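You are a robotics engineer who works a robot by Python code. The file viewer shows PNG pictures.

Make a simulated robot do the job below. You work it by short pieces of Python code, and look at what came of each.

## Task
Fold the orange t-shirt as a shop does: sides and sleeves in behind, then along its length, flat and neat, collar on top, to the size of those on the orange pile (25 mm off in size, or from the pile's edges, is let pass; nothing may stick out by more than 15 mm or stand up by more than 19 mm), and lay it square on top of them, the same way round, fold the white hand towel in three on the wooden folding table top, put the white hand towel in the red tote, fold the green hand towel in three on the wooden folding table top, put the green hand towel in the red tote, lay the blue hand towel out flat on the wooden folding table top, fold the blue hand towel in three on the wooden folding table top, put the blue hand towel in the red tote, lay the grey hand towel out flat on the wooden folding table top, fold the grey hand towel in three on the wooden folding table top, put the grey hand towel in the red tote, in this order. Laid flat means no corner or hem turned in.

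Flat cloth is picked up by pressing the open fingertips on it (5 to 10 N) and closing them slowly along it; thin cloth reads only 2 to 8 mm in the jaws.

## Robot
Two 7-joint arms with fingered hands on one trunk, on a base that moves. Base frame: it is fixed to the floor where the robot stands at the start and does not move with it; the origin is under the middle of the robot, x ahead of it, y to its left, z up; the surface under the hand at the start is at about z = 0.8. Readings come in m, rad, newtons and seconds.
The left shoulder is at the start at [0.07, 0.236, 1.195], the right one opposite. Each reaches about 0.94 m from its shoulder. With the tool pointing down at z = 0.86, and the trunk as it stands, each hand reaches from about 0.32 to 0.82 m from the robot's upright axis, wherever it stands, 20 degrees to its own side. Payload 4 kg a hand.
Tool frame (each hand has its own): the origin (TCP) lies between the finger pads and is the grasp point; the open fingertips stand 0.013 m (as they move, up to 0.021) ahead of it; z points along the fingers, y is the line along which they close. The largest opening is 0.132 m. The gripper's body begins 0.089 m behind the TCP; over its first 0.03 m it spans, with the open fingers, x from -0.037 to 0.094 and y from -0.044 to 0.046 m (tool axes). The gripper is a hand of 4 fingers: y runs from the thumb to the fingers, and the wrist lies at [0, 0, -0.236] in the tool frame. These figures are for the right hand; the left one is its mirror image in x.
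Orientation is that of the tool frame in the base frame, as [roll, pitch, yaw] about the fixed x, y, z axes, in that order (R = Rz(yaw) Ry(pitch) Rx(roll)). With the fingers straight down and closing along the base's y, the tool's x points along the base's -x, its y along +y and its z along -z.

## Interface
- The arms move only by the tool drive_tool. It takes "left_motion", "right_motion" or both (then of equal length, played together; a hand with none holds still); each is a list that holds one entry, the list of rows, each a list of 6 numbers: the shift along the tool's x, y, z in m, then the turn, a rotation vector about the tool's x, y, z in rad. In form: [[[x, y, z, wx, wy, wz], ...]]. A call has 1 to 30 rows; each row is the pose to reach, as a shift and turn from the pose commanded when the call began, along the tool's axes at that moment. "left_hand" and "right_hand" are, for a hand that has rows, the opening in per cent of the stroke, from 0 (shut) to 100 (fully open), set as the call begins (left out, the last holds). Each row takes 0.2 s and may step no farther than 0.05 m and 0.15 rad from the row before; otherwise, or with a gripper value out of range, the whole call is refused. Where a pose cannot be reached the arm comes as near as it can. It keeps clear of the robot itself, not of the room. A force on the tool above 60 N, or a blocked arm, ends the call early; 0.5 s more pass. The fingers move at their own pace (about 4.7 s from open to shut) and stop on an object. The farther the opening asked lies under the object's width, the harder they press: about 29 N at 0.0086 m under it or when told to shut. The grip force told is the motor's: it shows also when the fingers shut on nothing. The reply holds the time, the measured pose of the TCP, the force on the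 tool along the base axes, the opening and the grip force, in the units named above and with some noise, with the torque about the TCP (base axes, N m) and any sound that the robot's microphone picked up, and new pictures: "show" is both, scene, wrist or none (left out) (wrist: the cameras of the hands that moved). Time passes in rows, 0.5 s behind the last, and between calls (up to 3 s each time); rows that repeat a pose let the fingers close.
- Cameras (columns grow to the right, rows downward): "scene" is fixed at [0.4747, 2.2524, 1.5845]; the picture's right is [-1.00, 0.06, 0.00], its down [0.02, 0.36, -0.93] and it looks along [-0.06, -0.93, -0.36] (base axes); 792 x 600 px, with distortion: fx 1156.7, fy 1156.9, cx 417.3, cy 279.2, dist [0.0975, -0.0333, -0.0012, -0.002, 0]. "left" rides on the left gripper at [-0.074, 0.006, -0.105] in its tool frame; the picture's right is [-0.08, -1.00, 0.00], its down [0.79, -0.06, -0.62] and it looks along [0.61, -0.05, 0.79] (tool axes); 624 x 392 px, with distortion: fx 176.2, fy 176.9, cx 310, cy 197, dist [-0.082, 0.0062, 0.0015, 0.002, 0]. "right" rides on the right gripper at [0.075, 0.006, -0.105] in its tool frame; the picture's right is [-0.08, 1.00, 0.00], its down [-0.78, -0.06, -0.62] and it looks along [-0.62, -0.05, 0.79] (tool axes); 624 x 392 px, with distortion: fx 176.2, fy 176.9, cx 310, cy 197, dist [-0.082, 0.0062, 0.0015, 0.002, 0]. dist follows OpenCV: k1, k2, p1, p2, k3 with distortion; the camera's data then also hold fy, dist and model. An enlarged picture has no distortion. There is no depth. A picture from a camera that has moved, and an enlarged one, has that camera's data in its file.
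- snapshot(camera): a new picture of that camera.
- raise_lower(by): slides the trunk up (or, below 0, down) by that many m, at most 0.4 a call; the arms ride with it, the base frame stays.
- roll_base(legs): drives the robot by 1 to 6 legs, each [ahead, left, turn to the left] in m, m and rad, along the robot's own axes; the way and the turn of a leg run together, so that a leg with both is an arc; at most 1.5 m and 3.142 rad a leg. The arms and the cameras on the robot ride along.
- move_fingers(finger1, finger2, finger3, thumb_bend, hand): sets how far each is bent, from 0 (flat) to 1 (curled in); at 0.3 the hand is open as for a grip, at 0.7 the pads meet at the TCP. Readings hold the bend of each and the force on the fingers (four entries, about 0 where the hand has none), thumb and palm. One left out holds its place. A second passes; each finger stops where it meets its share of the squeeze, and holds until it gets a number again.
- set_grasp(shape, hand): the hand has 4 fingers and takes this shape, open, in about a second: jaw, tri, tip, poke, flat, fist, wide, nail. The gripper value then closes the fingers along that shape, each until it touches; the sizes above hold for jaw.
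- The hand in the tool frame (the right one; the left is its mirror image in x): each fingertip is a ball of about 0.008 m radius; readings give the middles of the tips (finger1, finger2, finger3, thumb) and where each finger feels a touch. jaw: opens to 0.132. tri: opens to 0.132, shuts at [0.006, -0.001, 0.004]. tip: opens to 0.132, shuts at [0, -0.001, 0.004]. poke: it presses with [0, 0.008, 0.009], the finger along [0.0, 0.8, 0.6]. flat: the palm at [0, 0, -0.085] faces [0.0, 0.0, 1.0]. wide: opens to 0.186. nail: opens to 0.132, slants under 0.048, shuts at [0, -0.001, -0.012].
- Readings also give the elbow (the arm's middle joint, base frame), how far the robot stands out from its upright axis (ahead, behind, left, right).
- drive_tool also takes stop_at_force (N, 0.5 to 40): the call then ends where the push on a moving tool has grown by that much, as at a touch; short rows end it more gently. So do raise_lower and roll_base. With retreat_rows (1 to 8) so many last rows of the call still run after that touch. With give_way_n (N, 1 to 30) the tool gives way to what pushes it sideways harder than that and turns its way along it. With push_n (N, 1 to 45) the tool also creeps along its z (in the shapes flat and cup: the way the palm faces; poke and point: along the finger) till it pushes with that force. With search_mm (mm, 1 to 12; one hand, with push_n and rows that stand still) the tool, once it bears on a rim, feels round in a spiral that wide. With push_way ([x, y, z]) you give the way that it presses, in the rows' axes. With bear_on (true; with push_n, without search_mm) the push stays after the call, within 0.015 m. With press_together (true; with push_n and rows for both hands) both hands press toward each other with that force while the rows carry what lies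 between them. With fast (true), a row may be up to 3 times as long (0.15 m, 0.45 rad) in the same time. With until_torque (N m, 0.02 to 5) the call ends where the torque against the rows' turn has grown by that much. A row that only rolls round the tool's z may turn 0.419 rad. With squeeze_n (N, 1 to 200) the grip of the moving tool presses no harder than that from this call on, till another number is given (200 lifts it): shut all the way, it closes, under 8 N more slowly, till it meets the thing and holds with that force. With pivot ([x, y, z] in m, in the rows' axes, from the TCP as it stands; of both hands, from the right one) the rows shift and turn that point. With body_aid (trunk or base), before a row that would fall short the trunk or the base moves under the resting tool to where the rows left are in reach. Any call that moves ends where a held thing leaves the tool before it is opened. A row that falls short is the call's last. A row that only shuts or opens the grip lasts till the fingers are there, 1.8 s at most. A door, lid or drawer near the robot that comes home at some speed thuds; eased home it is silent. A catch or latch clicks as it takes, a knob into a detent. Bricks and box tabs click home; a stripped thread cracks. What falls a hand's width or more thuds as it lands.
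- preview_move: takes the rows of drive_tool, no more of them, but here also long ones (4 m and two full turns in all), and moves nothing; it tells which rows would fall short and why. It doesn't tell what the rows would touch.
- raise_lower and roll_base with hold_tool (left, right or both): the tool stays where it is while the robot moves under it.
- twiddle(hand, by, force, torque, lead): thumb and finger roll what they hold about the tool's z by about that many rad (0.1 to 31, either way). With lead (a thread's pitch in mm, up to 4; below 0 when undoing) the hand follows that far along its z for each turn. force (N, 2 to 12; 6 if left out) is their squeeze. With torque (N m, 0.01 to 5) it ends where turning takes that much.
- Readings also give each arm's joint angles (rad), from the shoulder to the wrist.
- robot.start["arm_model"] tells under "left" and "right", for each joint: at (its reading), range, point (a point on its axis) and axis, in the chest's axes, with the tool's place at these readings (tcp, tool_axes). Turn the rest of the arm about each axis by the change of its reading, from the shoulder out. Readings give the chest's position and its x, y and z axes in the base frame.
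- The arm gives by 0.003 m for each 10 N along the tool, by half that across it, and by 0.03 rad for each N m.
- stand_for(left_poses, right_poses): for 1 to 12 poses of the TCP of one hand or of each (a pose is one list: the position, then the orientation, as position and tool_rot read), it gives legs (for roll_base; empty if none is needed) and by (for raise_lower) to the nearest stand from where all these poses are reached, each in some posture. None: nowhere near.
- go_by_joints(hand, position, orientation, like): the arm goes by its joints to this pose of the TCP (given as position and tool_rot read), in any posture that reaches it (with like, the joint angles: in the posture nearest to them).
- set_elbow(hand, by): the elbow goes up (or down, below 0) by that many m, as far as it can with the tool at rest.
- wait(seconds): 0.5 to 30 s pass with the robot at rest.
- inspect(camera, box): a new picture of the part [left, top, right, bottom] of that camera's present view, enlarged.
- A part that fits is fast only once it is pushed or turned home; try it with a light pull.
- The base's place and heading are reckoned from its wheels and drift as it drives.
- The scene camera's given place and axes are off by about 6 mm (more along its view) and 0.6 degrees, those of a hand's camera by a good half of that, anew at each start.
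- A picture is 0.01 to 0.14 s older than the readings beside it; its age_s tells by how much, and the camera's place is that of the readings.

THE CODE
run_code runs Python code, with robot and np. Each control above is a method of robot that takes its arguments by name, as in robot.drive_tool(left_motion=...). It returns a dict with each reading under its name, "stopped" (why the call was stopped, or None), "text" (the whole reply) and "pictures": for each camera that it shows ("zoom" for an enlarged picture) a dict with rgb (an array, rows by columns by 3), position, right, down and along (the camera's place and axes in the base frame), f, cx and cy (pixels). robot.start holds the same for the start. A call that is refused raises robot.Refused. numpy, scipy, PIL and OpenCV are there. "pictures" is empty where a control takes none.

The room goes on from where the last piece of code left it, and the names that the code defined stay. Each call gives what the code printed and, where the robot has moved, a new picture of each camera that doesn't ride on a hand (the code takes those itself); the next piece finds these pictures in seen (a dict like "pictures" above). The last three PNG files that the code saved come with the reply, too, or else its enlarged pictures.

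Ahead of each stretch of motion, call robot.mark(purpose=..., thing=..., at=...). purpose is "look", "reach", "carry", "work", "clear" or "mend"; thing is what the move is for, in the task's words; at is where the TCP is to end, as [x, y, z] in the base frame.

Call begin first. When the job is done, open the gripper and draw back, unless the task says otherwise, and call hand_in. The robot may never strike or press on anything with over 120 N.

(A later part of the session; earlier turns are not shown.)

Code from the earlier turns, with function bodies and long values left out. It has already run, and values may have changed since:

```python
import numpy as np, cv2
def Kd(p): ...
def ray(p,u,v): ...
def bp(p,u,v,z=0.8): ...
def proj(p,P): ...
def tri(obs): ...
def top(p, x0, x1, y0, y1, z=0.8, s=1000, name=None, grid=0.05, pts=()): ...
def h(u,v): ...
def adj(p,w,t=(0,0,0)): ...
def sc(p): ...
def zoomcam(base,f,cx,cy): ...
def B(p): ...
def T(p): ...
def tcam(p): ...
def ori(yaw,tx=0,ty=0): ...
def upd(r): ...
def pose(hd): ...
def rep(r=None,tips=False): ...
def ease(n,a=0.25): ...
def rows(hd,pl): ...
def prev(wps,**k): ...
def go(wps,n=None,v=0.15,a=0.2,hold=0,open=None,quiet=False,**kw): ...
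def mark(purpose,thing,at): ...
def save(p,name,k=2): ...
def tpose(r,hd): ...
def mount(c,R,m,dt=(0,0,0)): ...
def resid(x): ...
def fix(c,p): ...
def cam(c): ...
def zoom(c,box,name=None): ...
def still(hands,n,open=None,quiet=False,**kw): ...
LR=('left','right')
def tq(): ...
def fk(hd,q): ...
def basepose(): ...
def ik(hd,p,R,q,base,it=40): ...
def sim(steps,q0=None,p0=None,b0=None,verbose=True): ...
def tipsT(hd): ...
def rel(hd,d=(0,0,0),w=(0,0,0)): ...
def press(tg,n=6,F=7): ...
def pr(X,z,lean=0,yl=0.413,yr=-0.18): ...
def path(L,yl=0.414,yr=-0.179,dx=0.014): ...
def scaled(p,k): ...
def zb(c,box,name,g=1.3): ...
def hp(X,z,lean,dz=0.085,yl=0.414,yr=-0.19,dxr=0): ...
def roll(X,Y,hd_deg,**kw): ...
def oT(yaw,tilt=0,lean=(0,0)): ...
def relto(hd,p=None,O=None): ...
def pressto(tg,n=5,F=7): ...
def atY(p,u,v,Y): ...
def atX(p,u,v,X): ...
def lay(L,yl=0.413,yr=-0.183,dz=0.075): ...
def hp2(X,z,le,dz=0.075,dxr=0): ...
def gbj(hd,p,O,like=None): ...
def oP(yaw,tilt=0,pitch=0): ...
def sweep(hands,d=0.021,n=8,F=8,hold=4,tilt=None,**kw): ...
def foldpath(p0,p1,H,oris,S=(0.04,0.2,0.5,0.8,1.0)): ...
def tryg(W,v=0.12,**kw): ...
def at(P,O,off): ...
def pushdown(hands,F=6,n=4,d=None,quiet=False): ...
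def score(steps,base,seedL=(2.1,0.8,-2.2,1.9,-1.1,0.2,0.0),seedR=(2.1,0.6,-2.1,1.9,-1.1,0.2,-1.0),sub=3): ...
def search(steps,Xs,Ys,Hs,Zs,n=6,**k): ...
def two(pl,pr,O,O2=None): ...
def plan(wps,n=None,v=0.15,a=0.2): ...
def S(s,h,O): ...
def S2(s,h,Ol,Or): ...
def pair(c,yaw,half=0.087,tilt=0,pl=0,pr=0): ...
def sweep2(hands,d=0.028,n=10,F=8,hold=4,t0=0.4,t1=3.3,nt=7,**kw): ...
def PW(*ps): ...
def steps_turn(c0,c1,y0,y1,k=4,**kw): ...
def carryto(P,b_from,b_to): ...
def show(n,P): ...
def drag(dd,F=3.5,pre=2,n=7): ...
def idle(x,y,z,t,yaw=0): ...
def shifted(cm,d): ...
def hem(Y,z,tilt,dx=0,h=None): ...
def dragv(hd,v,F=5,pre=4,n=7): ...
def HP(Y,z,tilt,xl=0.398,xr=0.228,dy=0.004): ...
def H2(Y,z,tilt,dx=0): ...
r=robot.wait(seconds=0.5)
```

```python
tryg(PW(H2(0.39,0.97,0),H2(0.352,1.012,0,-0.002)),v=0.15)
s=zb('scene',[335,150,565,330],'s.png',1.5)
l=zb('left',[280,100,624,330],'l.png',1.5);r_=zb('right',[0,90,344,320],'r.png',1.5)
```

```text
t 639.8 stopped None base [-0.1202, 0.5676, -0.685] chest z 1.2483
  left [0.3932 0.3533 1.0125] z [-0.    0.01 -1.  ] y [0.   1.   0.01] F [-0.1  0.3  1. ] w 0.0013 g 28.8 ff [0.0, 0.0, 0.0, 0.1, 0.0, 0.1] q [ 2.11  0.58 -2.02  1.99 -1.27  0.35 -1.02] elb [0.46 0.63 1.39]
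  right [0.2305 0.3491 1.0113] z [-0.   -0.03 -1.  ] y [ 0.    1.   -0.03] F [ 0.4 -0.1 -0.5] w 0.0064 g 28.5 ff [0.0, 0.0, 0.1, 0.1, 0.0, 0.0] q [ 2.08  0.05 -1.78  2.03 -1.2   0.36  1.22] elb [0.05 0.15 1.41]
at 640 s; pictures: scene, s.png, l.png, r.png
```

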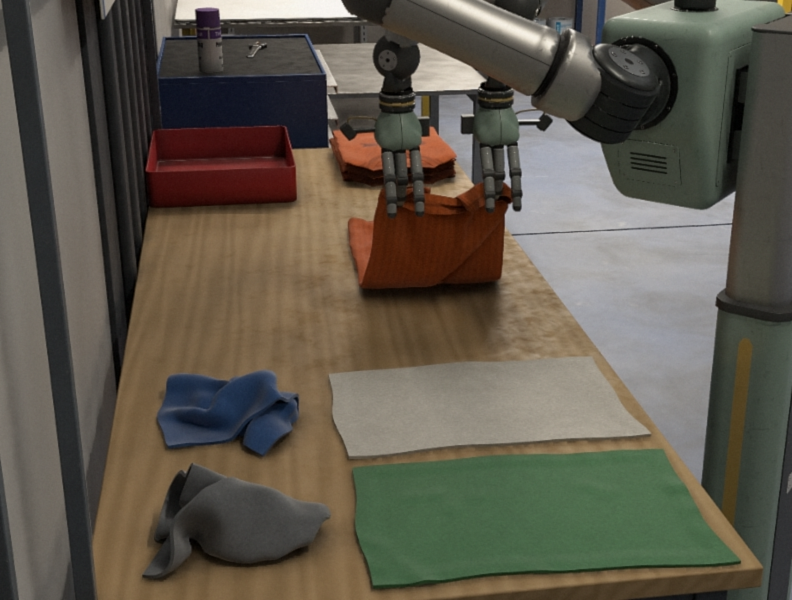

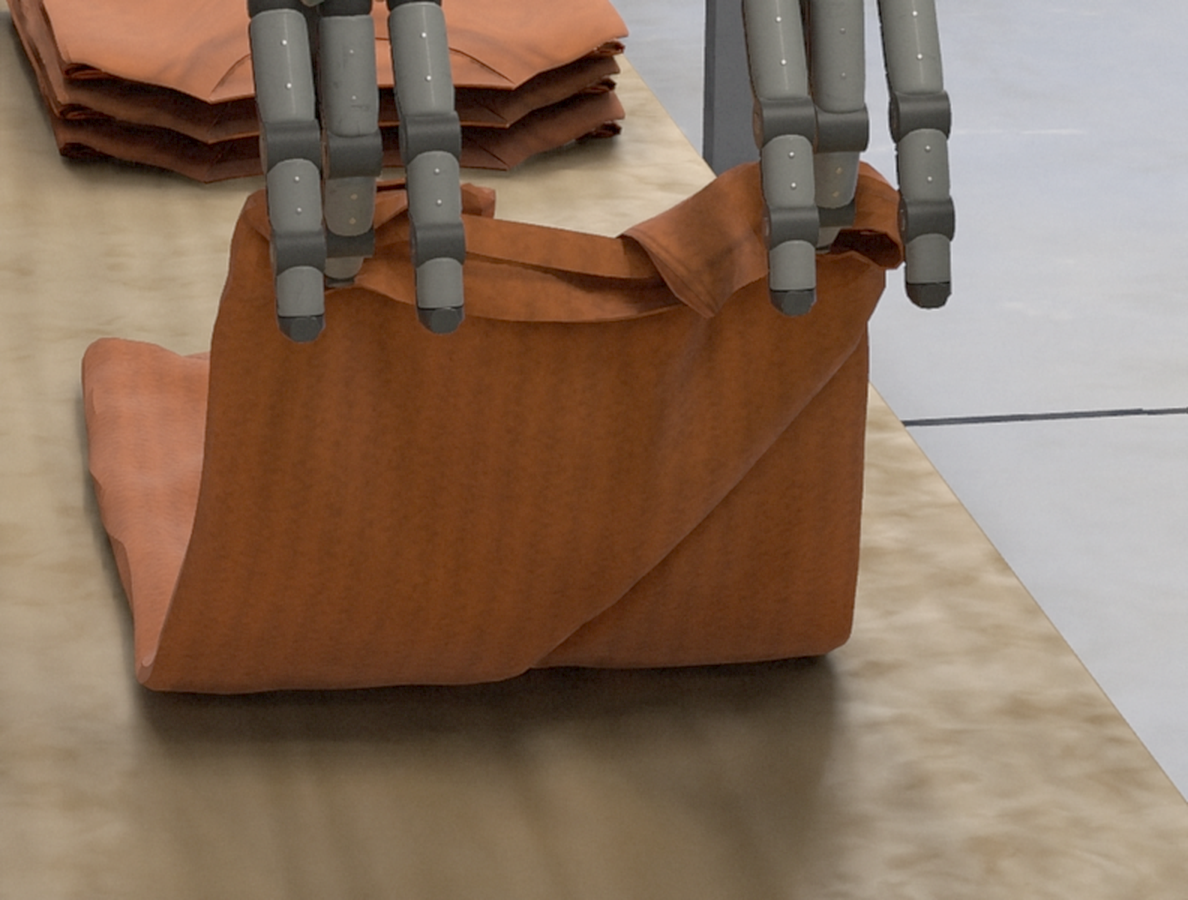

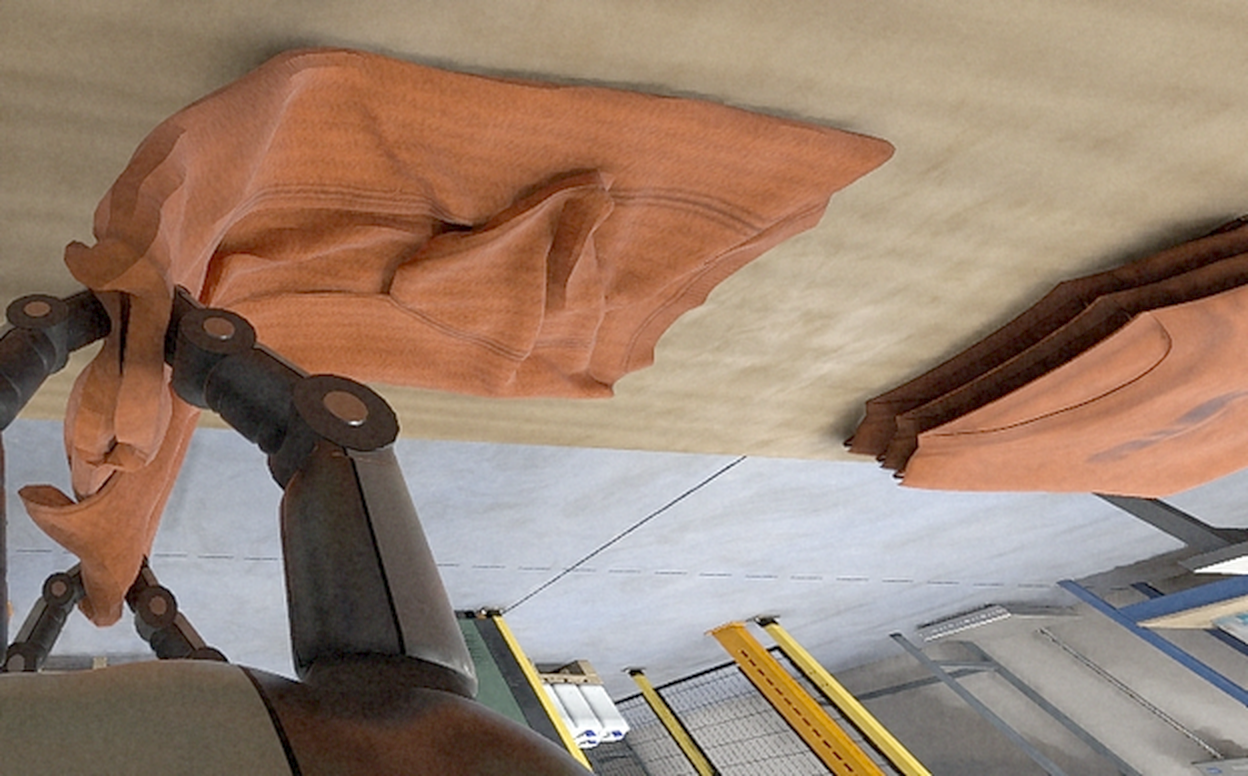

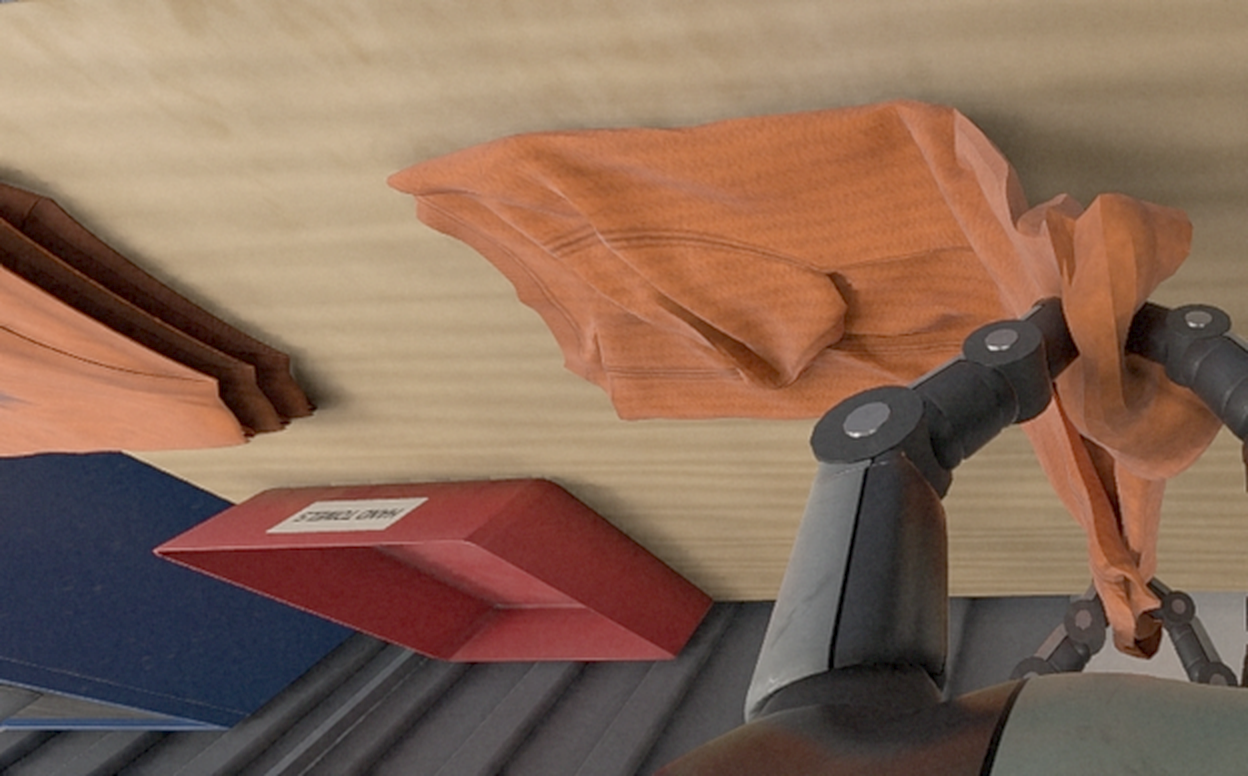

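```python
top(l,0.12,0.50,-0.25,0.35,0.808,2000,'a.png');top(r_,0.12,0.50,-0.25,0.35,0.808,2000,'b.png')
print('bend',bp(s,138,680,0.812),bp(s,850,645,0.812))
print('near shoulder',tri([(l,612,396),(r_,388,180)]),'far shoulder',tri([(l,893,150),(r_,620,415)]))
print('collar tips',tri([(l,655,362),(r_,418,220)]),tri([(l,705,300),(r_,522,300)]),tri([(l,820,225),(r_,568,366)]))
print('sleeve top',tri([(l,600,172),(r_,785,385)]))
```

```text
bend [0.45872701 0.22894703 0.812     ] [0.19199584 0.23196066 0.812     ]
near shoulder (array([ 0.20226621, -0.11224994,  0.83079865]), [np.float64(0.004938802134180312), np.float64(0.004938802134180152)]) far shoulder (array([ 0.42423152, -0.14047498,  0.82004868]), [np.float64(0.00419992184613594), np.float64(0.004199921846135959)])
collar tips (array([ 0.23167457, -0.14865099,  0.81324216]), [np.float64(0.005666466793994881), np.float64(0.005666466793994591)]) (array([ 0.29998975, -0.13521531,  0.8115458 ]), [np.float64(0.0046763544534145695), np.float64(0.0046763544534144125)]) (array([ 0.36979266, -0.16034633,  0.8105918 ]), [np.float64(0.0028417085775538143), np.float64(0.002841708577553779)])
sleeve top (array([0.39656788, 0.04609598, 0.82095086]), [np.float64(0.0012811281674205161), np.float64(0.0012811281674204973)])
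at 640 s; pictures: a.png, b.png
```

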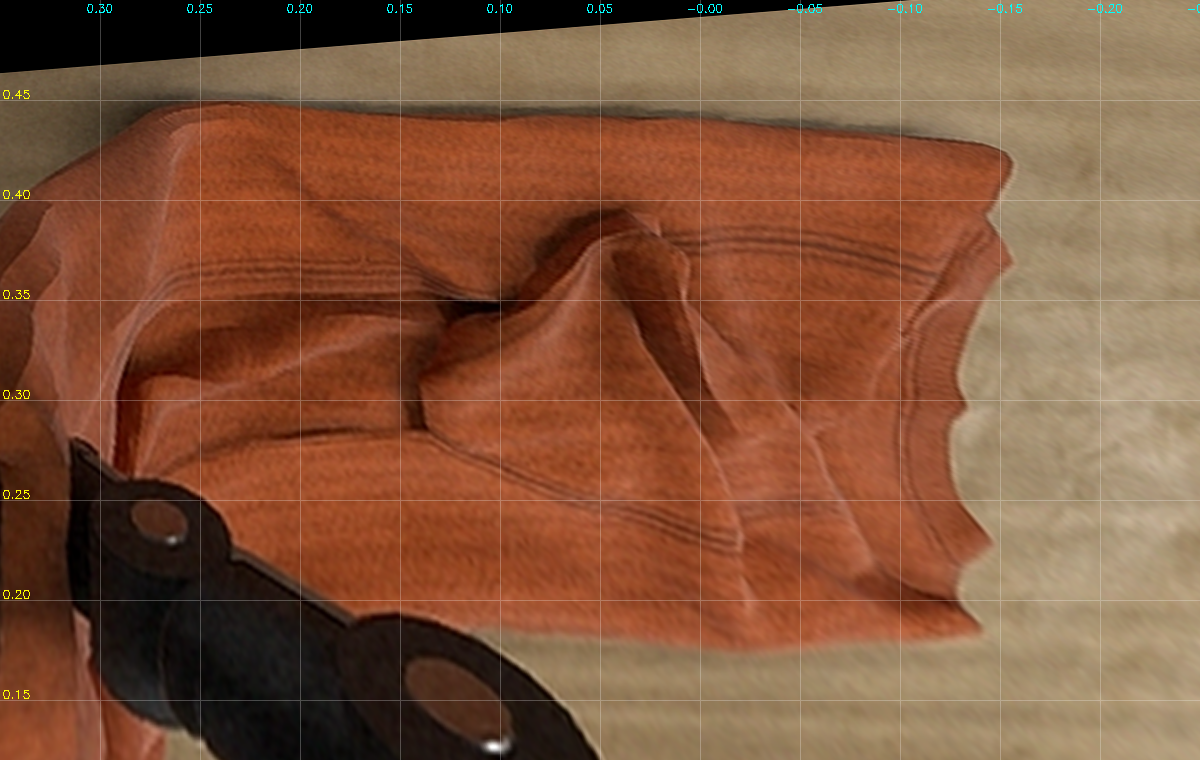

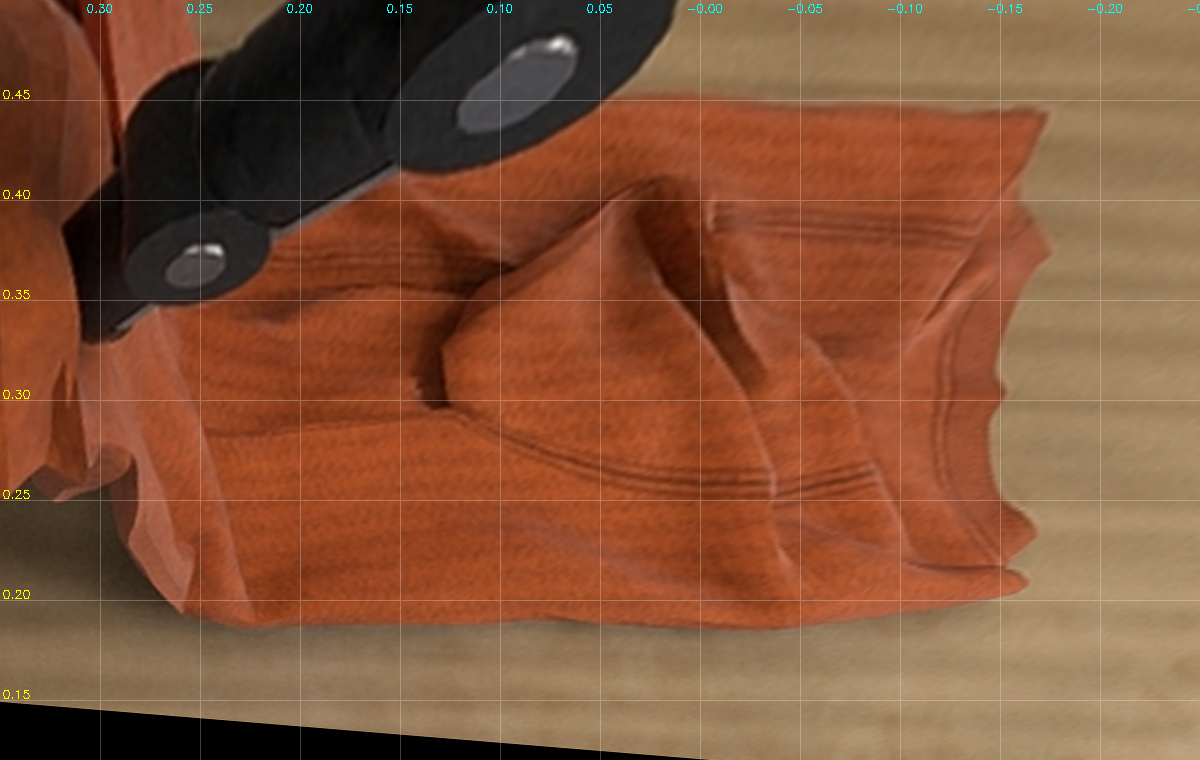

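```python
mark('work','orange t-shirt, length fold',(0.308,0.071,1.012))
b=basepose();roll(b[0]-0.003,b[1]-0.28,b[2])
s=zb('scene',[335,120,565,310],'s.png',1.5)
l=zb('left',None,'l.png',1.5);r_=zb('right',None,'r.png',1.5)
```

```text
t 643.0 stopped None base [-0.0935, 0.2824, -0.677] chest z 1.2482
  left [0.3912 0.0684 1.0119] z [-0.  0. -1.] y [0. 1. 0.] F [0.  0.3 0.9] w 0.0013 g 28.9 ff [0.0, 0.0, 0.0, 0.0, 0.0, 0.0] q [ 2.11  0.59 -2.02  1.99 -1.26  0.35 -1.02] elb [0.46 0.34 1.39]
  right [0.2287 0.065  1.0114] z [-0.   -0.02 -1.  ] y [-0.01  1.   -0.02] F [ 0.3  0.4 -0.4] w 0.0064 g 29.3 ff [0.0, 0.1, 0.0, 0.0, 0.1, 0.0] q [ 2.08  0.06 -1.78  2.03 -1.2   0.36  1.21] elb [ 0.05 -0.14  1.41]
base now [ -0.067   0.29  -44.039   1.248]
at 643 s; pictures: scene, s.png, l.png, r.png
```

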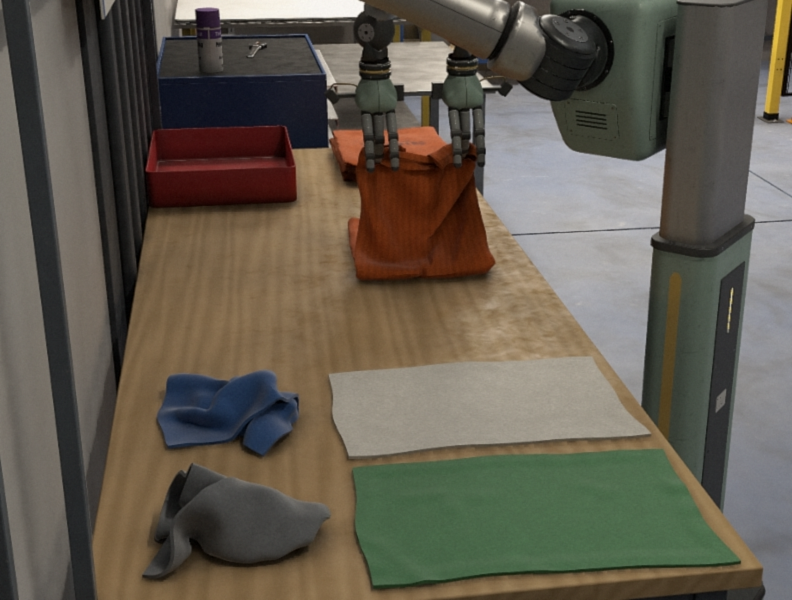

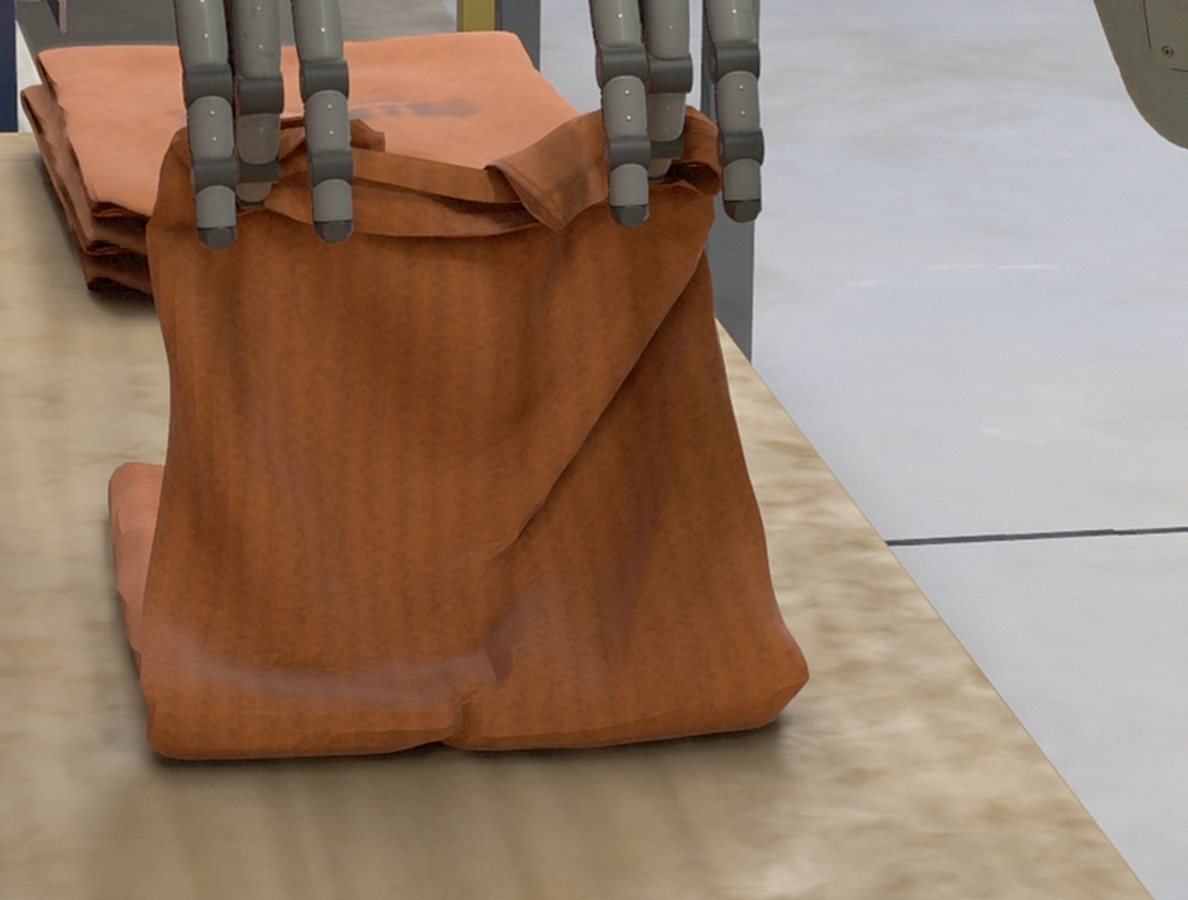

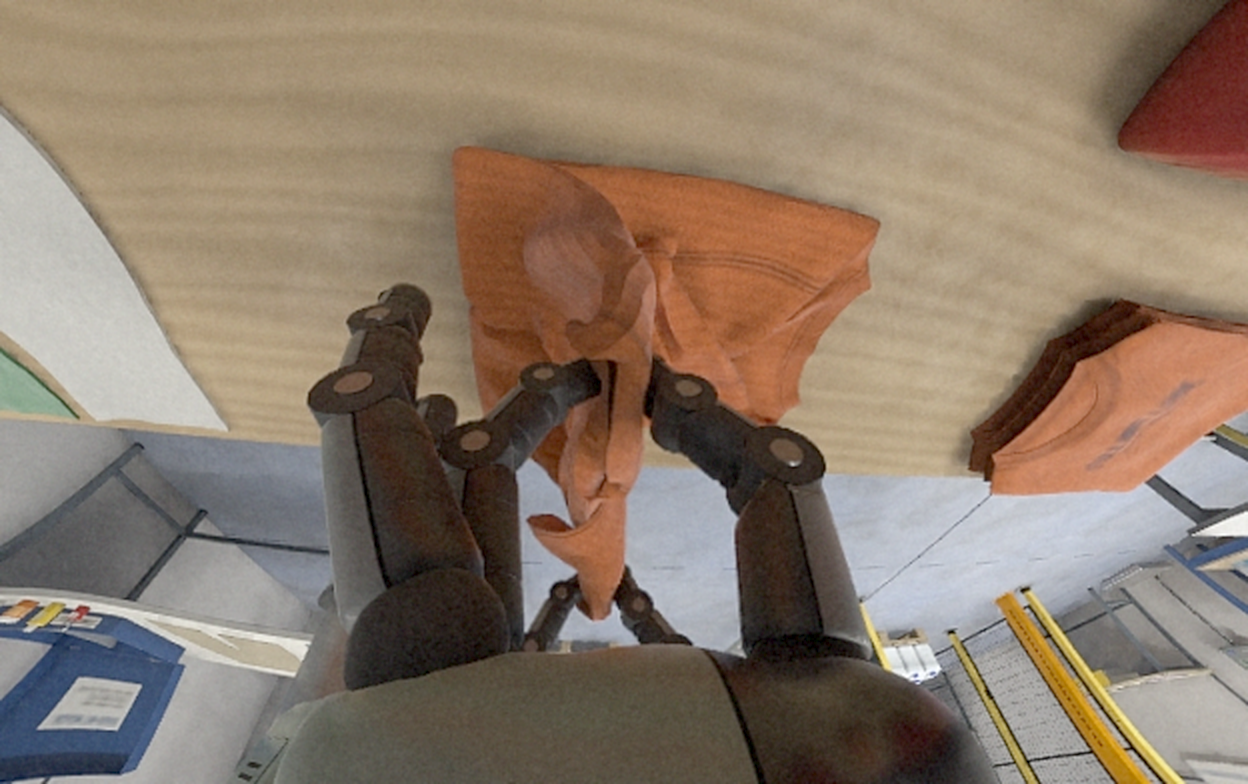

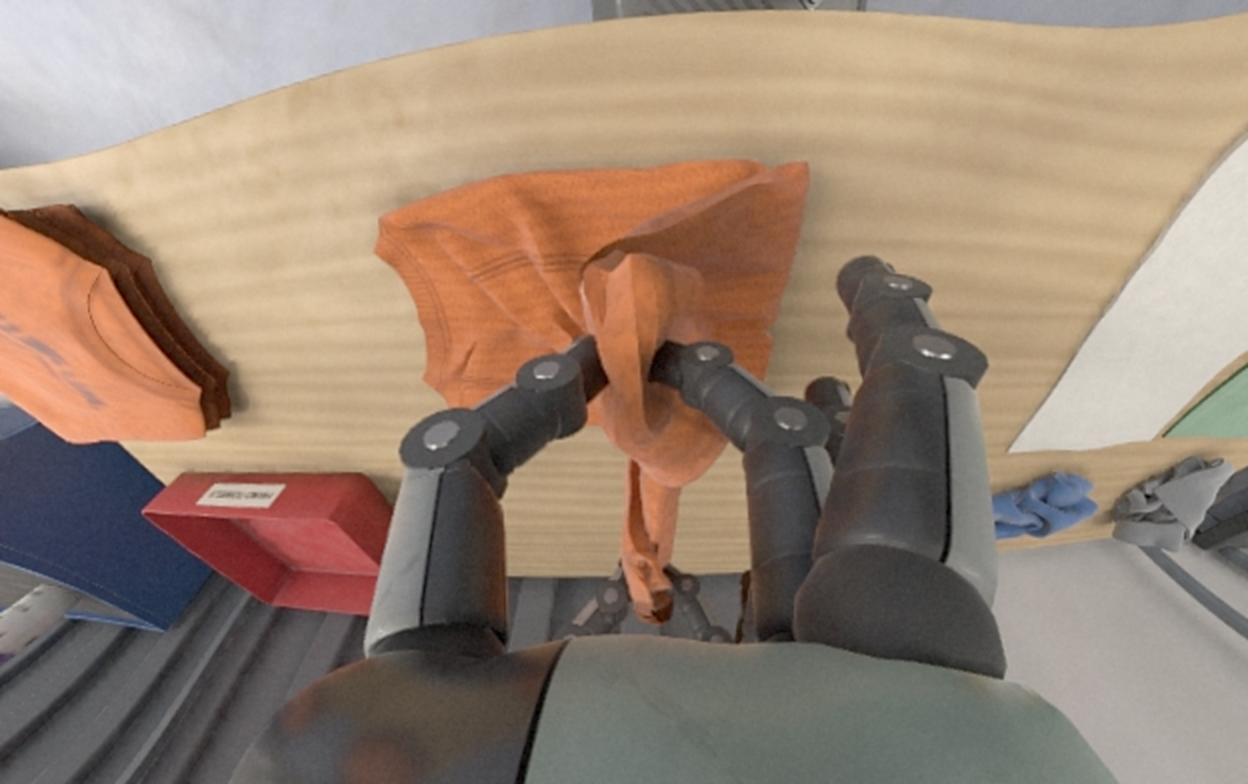

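```python
l=zb('left',[200,50,470,240],'l.png',1.5);r_=zb('right',[165,55,435,245],'r.png',1.5)
top(l,0.12,0.50,-0.22,0.30,0.812,2000,'a.png');top(r_,0.12,0.50,-0.22,0.30,0.812,2000,'b.png')
print(bp(s,147,735,0.812),bp(s,780,715,0.806),bp(s,808,675,0.825))
```

```text
[0.45808544 0.17176319 0.812     ] [0.20090529 0.17051806 0.806     ] [0.19132474 0.17692236 0.825     ]
at 643 s; pictures: r.png, a.png, b.png
```

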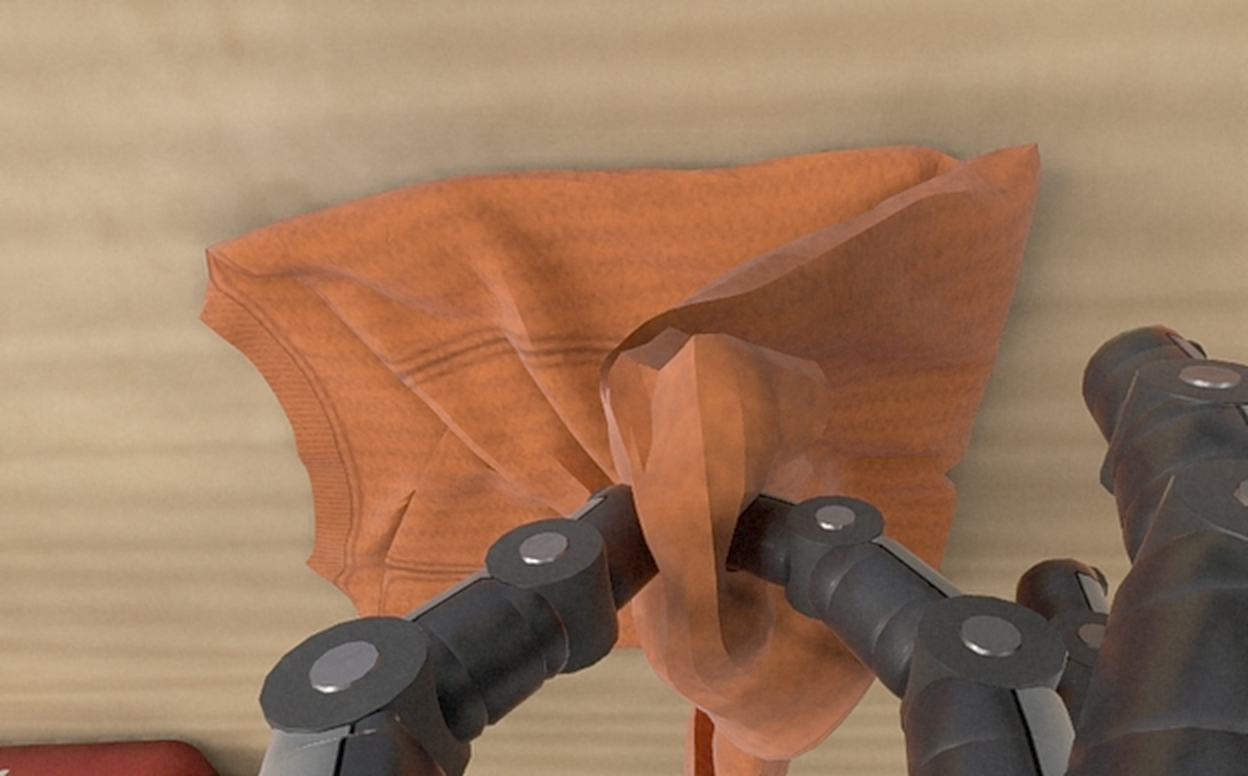

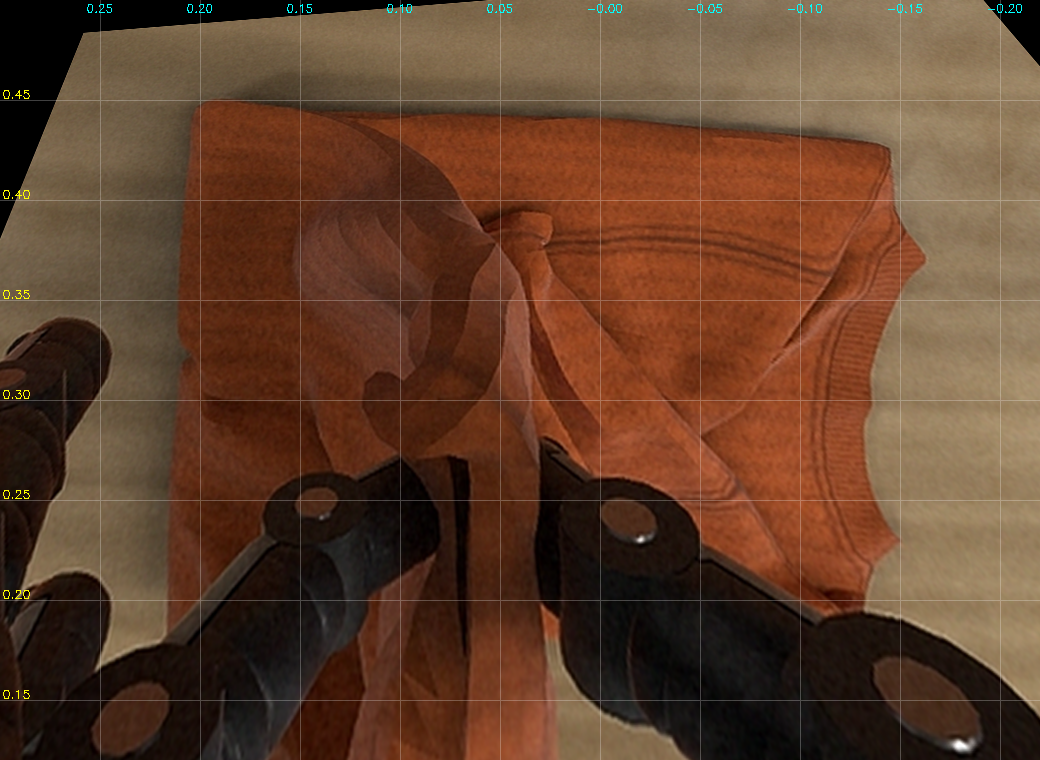

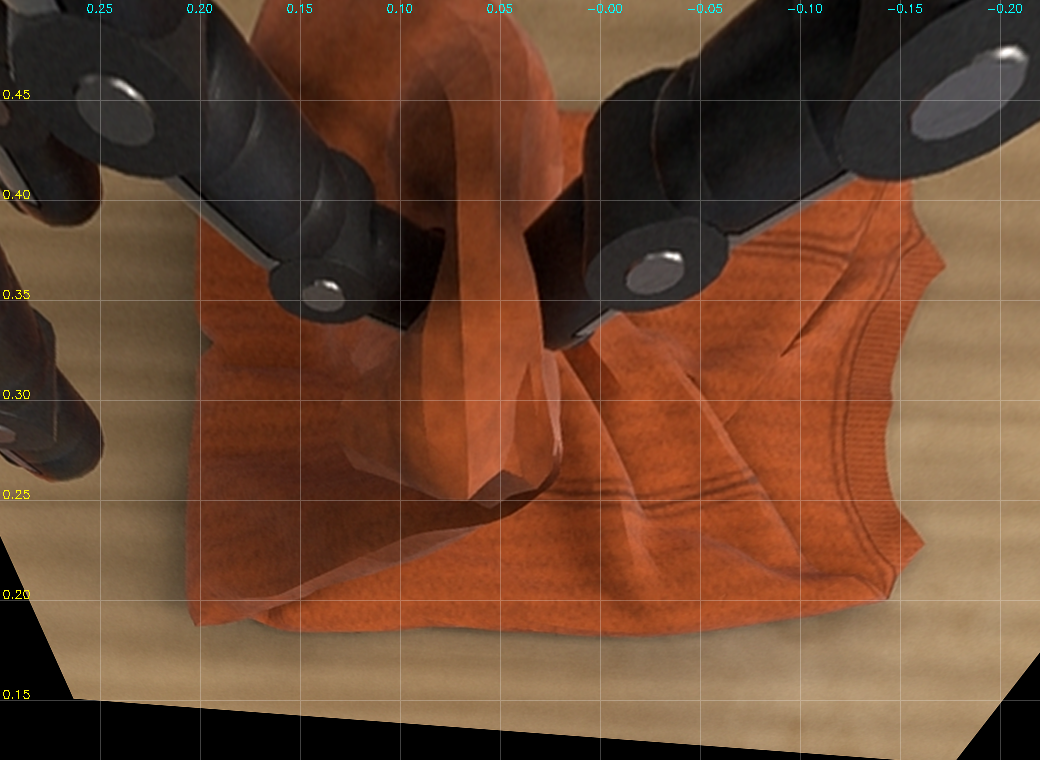

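```python
def H3(Y,z,tilt,dx=0): return {'left':(np.array([0.3915+dx,Y+0.0015,z]),oP(0,tilt)),'right':(np.array([0.2290+dx,Y-0.0015,z]),oP(0,tilt+1.5))}
up=PW(H3(0.14,1.04,0),H3(0.225,1.05,-4))
prev(up)
sim([(None,H3(0.14,1.04,0)),(None,H3(0.225,1.05,-4)),(None,H3(0.15,1.02,-4)),(None,H3(0.067,0.95,-8)),(None,H3(0.0,0.885,-16)),(None,H3(-0.02,0.862,-22)),(None,H3(-0.085,0.85,-22))]);
```

```text
every row is in reach
left fingertips at the last pose, as now bent (base frame): [[0.385, 0.342, 1.051], [0.368, 0.275, 1.046], [0.339, 0.338, 1.051], [0.37, 0.257, 1.046]]
right fingertips at the last pose, as now bent (base frame): [[0.177, 0.319, 1.049], [0.206, 0.254, 1.045], [0.223, 0.323, 1.049], [0.208, 0.234, 1.047]]
base [ -0.07   0.29 -44.04   1.25] gap 0.15 | l err 0.000 q [2.3, 0.7, -2.1, 2.2, -1.2, 0.4, -1.0] elb [0.45, 0.42, 1.42] | r err 0.000 q [2.2, -0.1, -1.7, 2.0, -1.1, 0.5, 1.4] elb [0.06, -0.08, 1.44]
base [ -0.07   0.29 -44.04   1.25] gap 0.15 | l err 0.000 q [2.5, 0.9, -2.3, 2.3, -1.3, 0.5, -1.1] elb [0.44, 0.48, 1.42] | r err 0.000 q [2.2, -0.2, -1.6, 1.9, -1.1, 0.5, 1.5] elb [0.08, -0.03, 1.45]
base [ -0.07   0.29 -44.04   1.25] gap 0.15 | l err 0.000 q [2.3, 0.7, -2.2, 2.2, -1.2, 0.4, -1.0] elb [0.44, 0.4, 1.43] | r err 0.000 q [2.2, -0.1, -1.8, 2.0, -1.0, 0.4, 1.4] elb [0.06, -0.08, 1.44]
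base [ -0.07   0.29 -44.04   1.25] gap 0.15 | l err 0.000 q [2.1, 0.4, -2.2, 1.9, -1.1, 0.4, -1.0] elb [0.43, 0.28, 1.39] | r err 0.000 q [2.0, 0.1, -2.0, 2.0, -0.9, 0.3, 1.2] elb [0.04, -0.15, 1.4]
base [ -0.07   0.29 -44.04   1.25] gap 0.14 | l err 0.000 q [1.9, 0.1, -2.3, 1.4, -1.2, 0.6, -1.1] elb [0.38, 0.17, 1.33] | r err 0.000 q [1.9, 0.2, -2.2, 1.9, -0.8, 0.3, 0.9] elb [0.01, -0.2, 1.34]
base [ -0.07   0.29 -44.04   1.25] gap 0.12 | l err 0.000 q [1.7, -0.1, -2.4, 1.1, -1.3, 0.7, -1.3] elb [0.34, 0.13, 1.29] | r err 0.000 q [1.8, 0.3, -2.2, 1.8, -0.8, 0.4, 0.7] elb [-0.0, -0.22, 1.31]
base [ -0.07   0.29 -44.04   1.25] gap 0.10 | l err 0.030 q [1.5, -0.4, -2.5, 0.5, -1.4, 0.8, -1.6] elb [0.27, 0.09, 1.21] | r err 0.000 q [1.8, 0.4, -2.2, 1.7, -0.8, 0.4, 0.5] elb [-0.02, -0.23, 1.3]
at 643 s; pictures: scene
```

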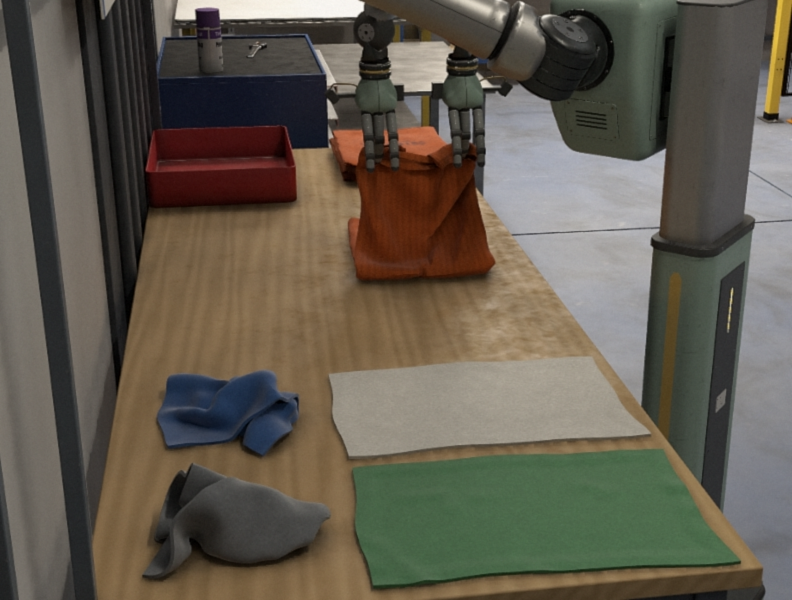

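```python
mark('mend','orange t-shirt, length fold',(0.31,0.15,1.013))
tryg(PW(H3(0.15,1.042,0),H3(0.236,1.05,0)),v=0.14,quiet=True)
tryg(PW(H3(0.205,1.036,-2),H3(0.15,1.011,-4)),v=0.10)
l=zb('left',[200,50,470,240],'l.png',1.5);r_=zb('right',[165,55,435,245],'r.png',1.5);s=zb('scene',[335,120,565,310],'s.png',1.5)
top(l,0.12,0.50,-0.22,0.30,0.812,2000,'a.png');top(r_,0.12,0.50,-0.22,0.30,0.812,2000,'b.png');
```

```text
t 647.4 stopped None base [-0.0935, 0.2825, -0.675] chest z 1.249
  left [0.3924 0.1525 1.0119] z [ 0.    0.07 -1.  ] y [0.   1.   0.07] F [0.1 0.4 0.8] w 0.0015 g 29.2 ff [0.0, 0.0, 0.1, 0.0, 0.0, 0.0] q [ 2.26  0.71 -2.18  2.2  -1.24  0.38 -1.  ] elb [0.45 0.4  1.41]
  right [0.2281 0.1484 1.0102] z [ 0.    0.04 -1.  ] y [0.   1.   0.04] F [0.1 0.3 0.2] w 0.0064 g 29.4 ff [0.0, 0.0, 0.0, 0.1, 0.0, 0.0] q [ 2.09 -0.09 -1.73  2.03 -1.11  0.38  1.4 ] elb [ 0.08 -0.09  1.42]
at 648 s; pictures: scene, s.png, a.png, b.png
```

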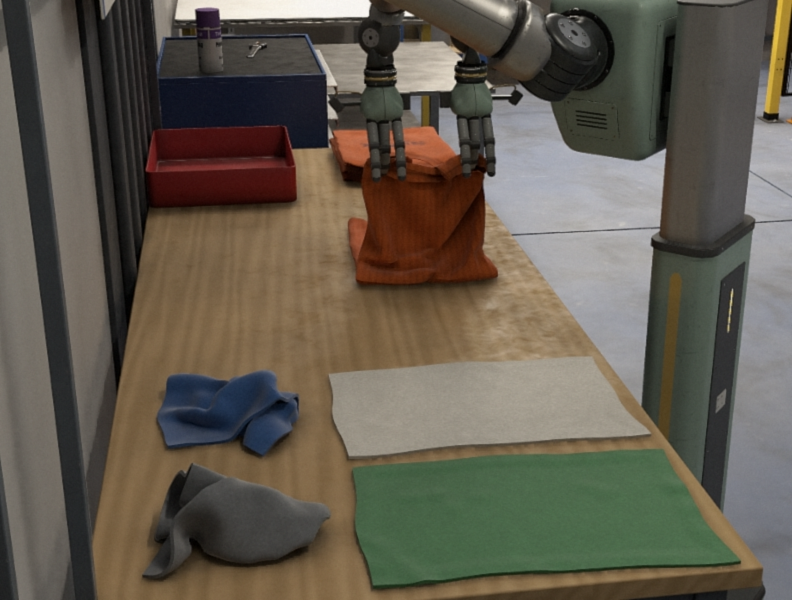

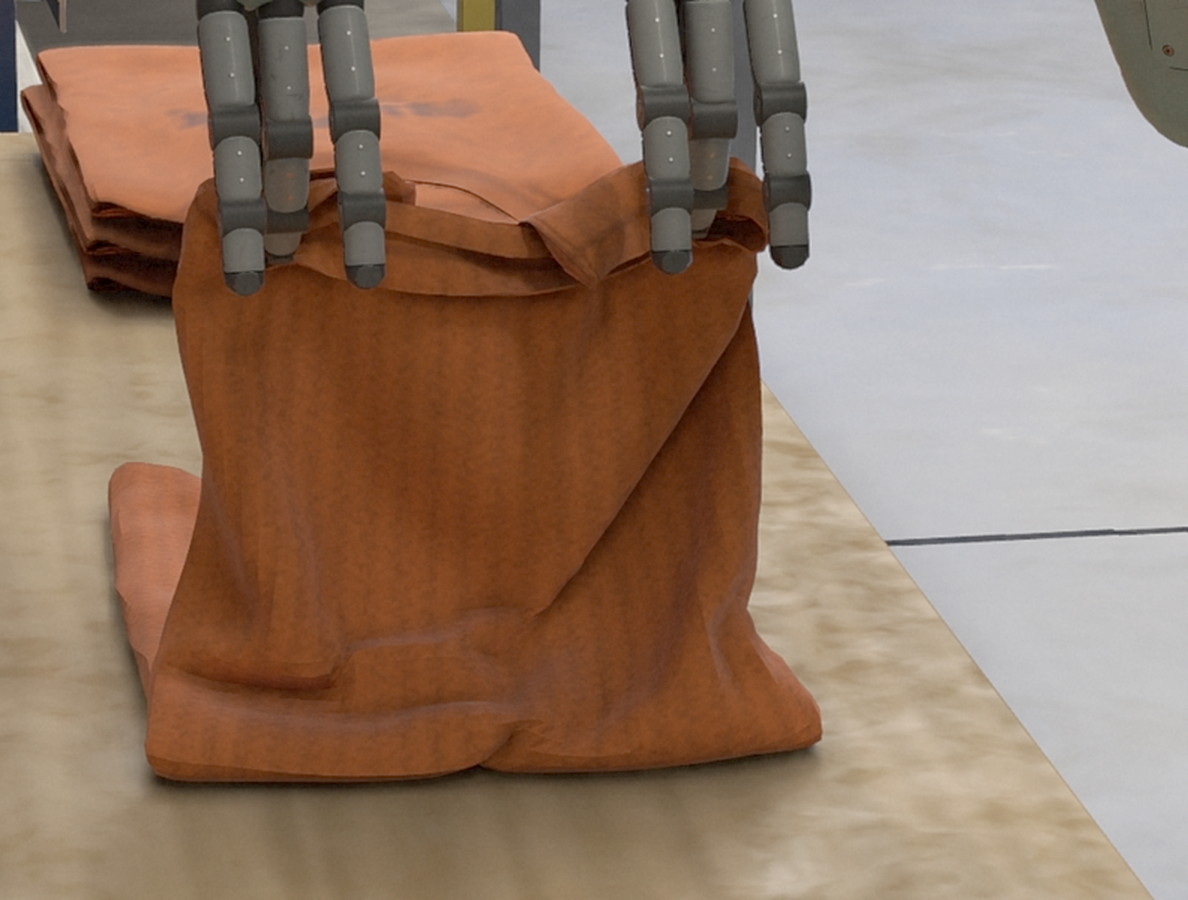

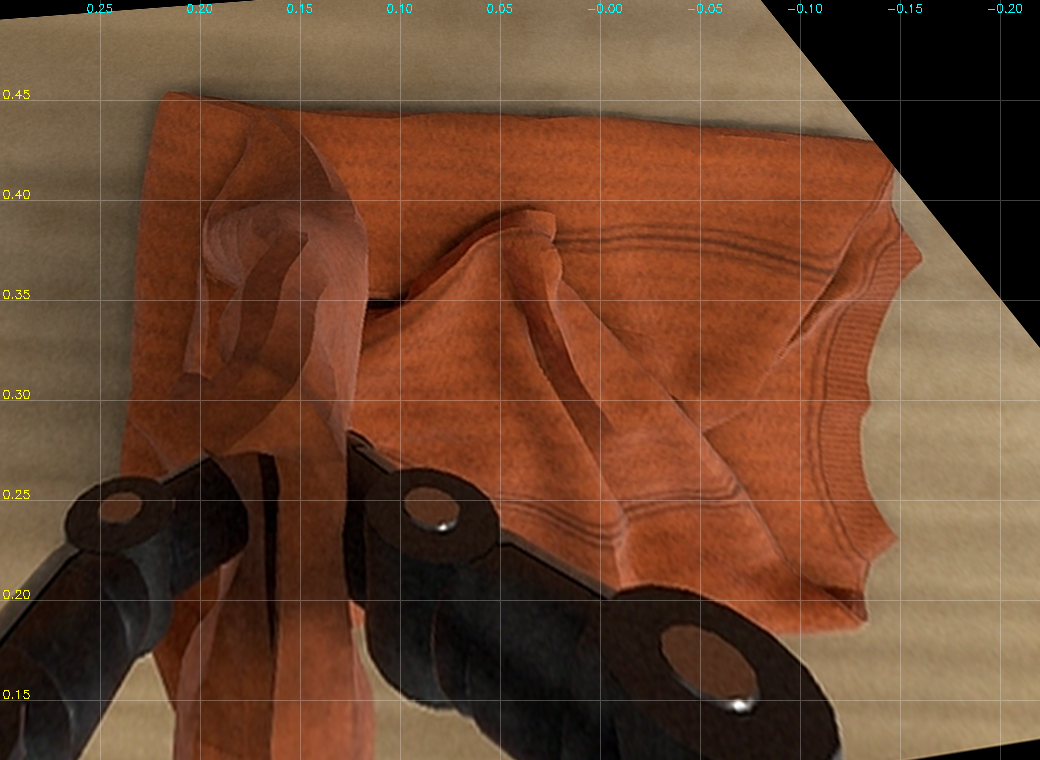

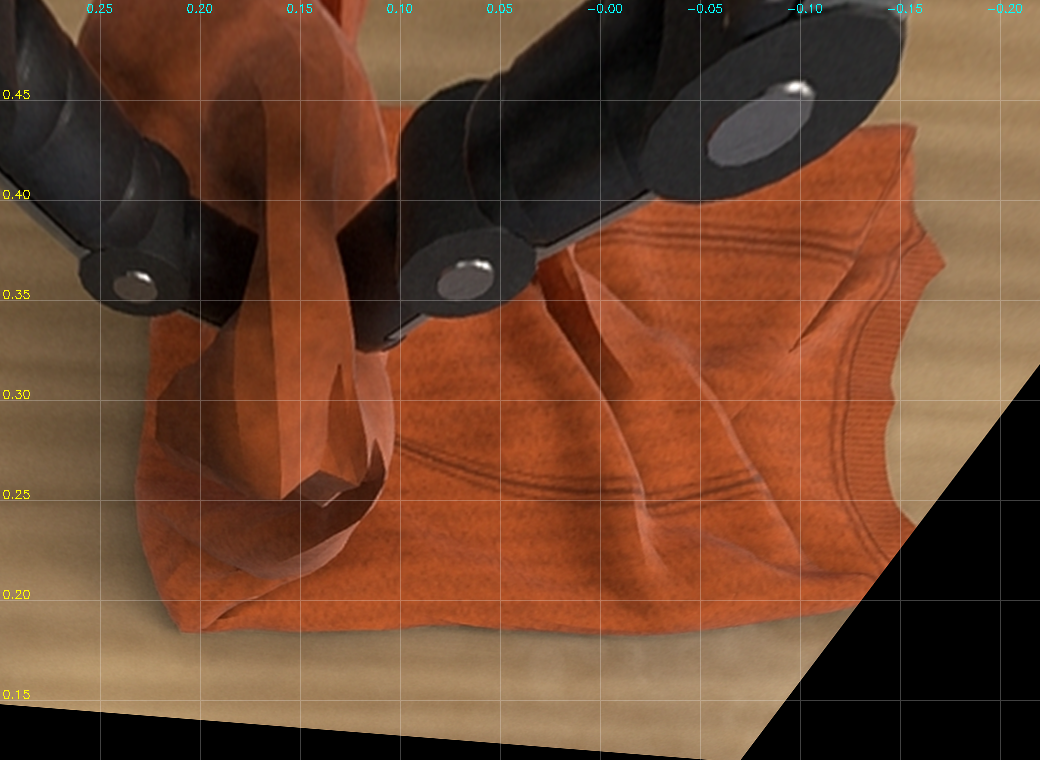

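```python
mark('work','orange t-shirt, length fold',(0.308,-0.02,0.86))
tryg(PW(H3(0.09,0.988,-6),H3(0.03,0.932,-12,-0.001),H3(-0.005,0.888,-17,-0.002),H3(-0.02,0.862,-20,-0.002)),v=0.10,hold=1)
l=zb('left',[60,0,470,290],'l.png',1.5);r_=zb('right',[165,0,575,290],'r.png',1.5);s=zb('scene',[325,150,535,310],'s.png',1.5)
```

```text
t 651.4 stopped None base [-0.0935, 0.2825, -0.677] chest z 1.2482
  left [ 0.3905 -0.0199  0.8618] z [ 0.    0.34 -0.94] y [-0.    0.94  0.34] F [-0.   0.6  1.3] w 0.0015 g 28.8 ff [0.1, 0.1, 0.0, 0.1, 0.0, 0.1] q [ 1.78 -0.06 -2.34  1.18 -1.25  0.61 -1.22] elb [0.36 0.14 1.3 ]
  right [ 0.227  -0.022   0.8622] z [ 0.    0.32 -0.95] y [0.   0.95 0.32] F [-0.1  1.1  0.8] w 0.0059 g 29.2 ff [0.0, 0.1, 0.0, 0.0, 0.1, 0.1] q [ 1.77  0.34 -2.12  1.84 -0.84  0.3   0.73] elb [-0.01 -0.23  1.3 ]
at 654 s; pictures: scene, l.png, r.png, s.png
```

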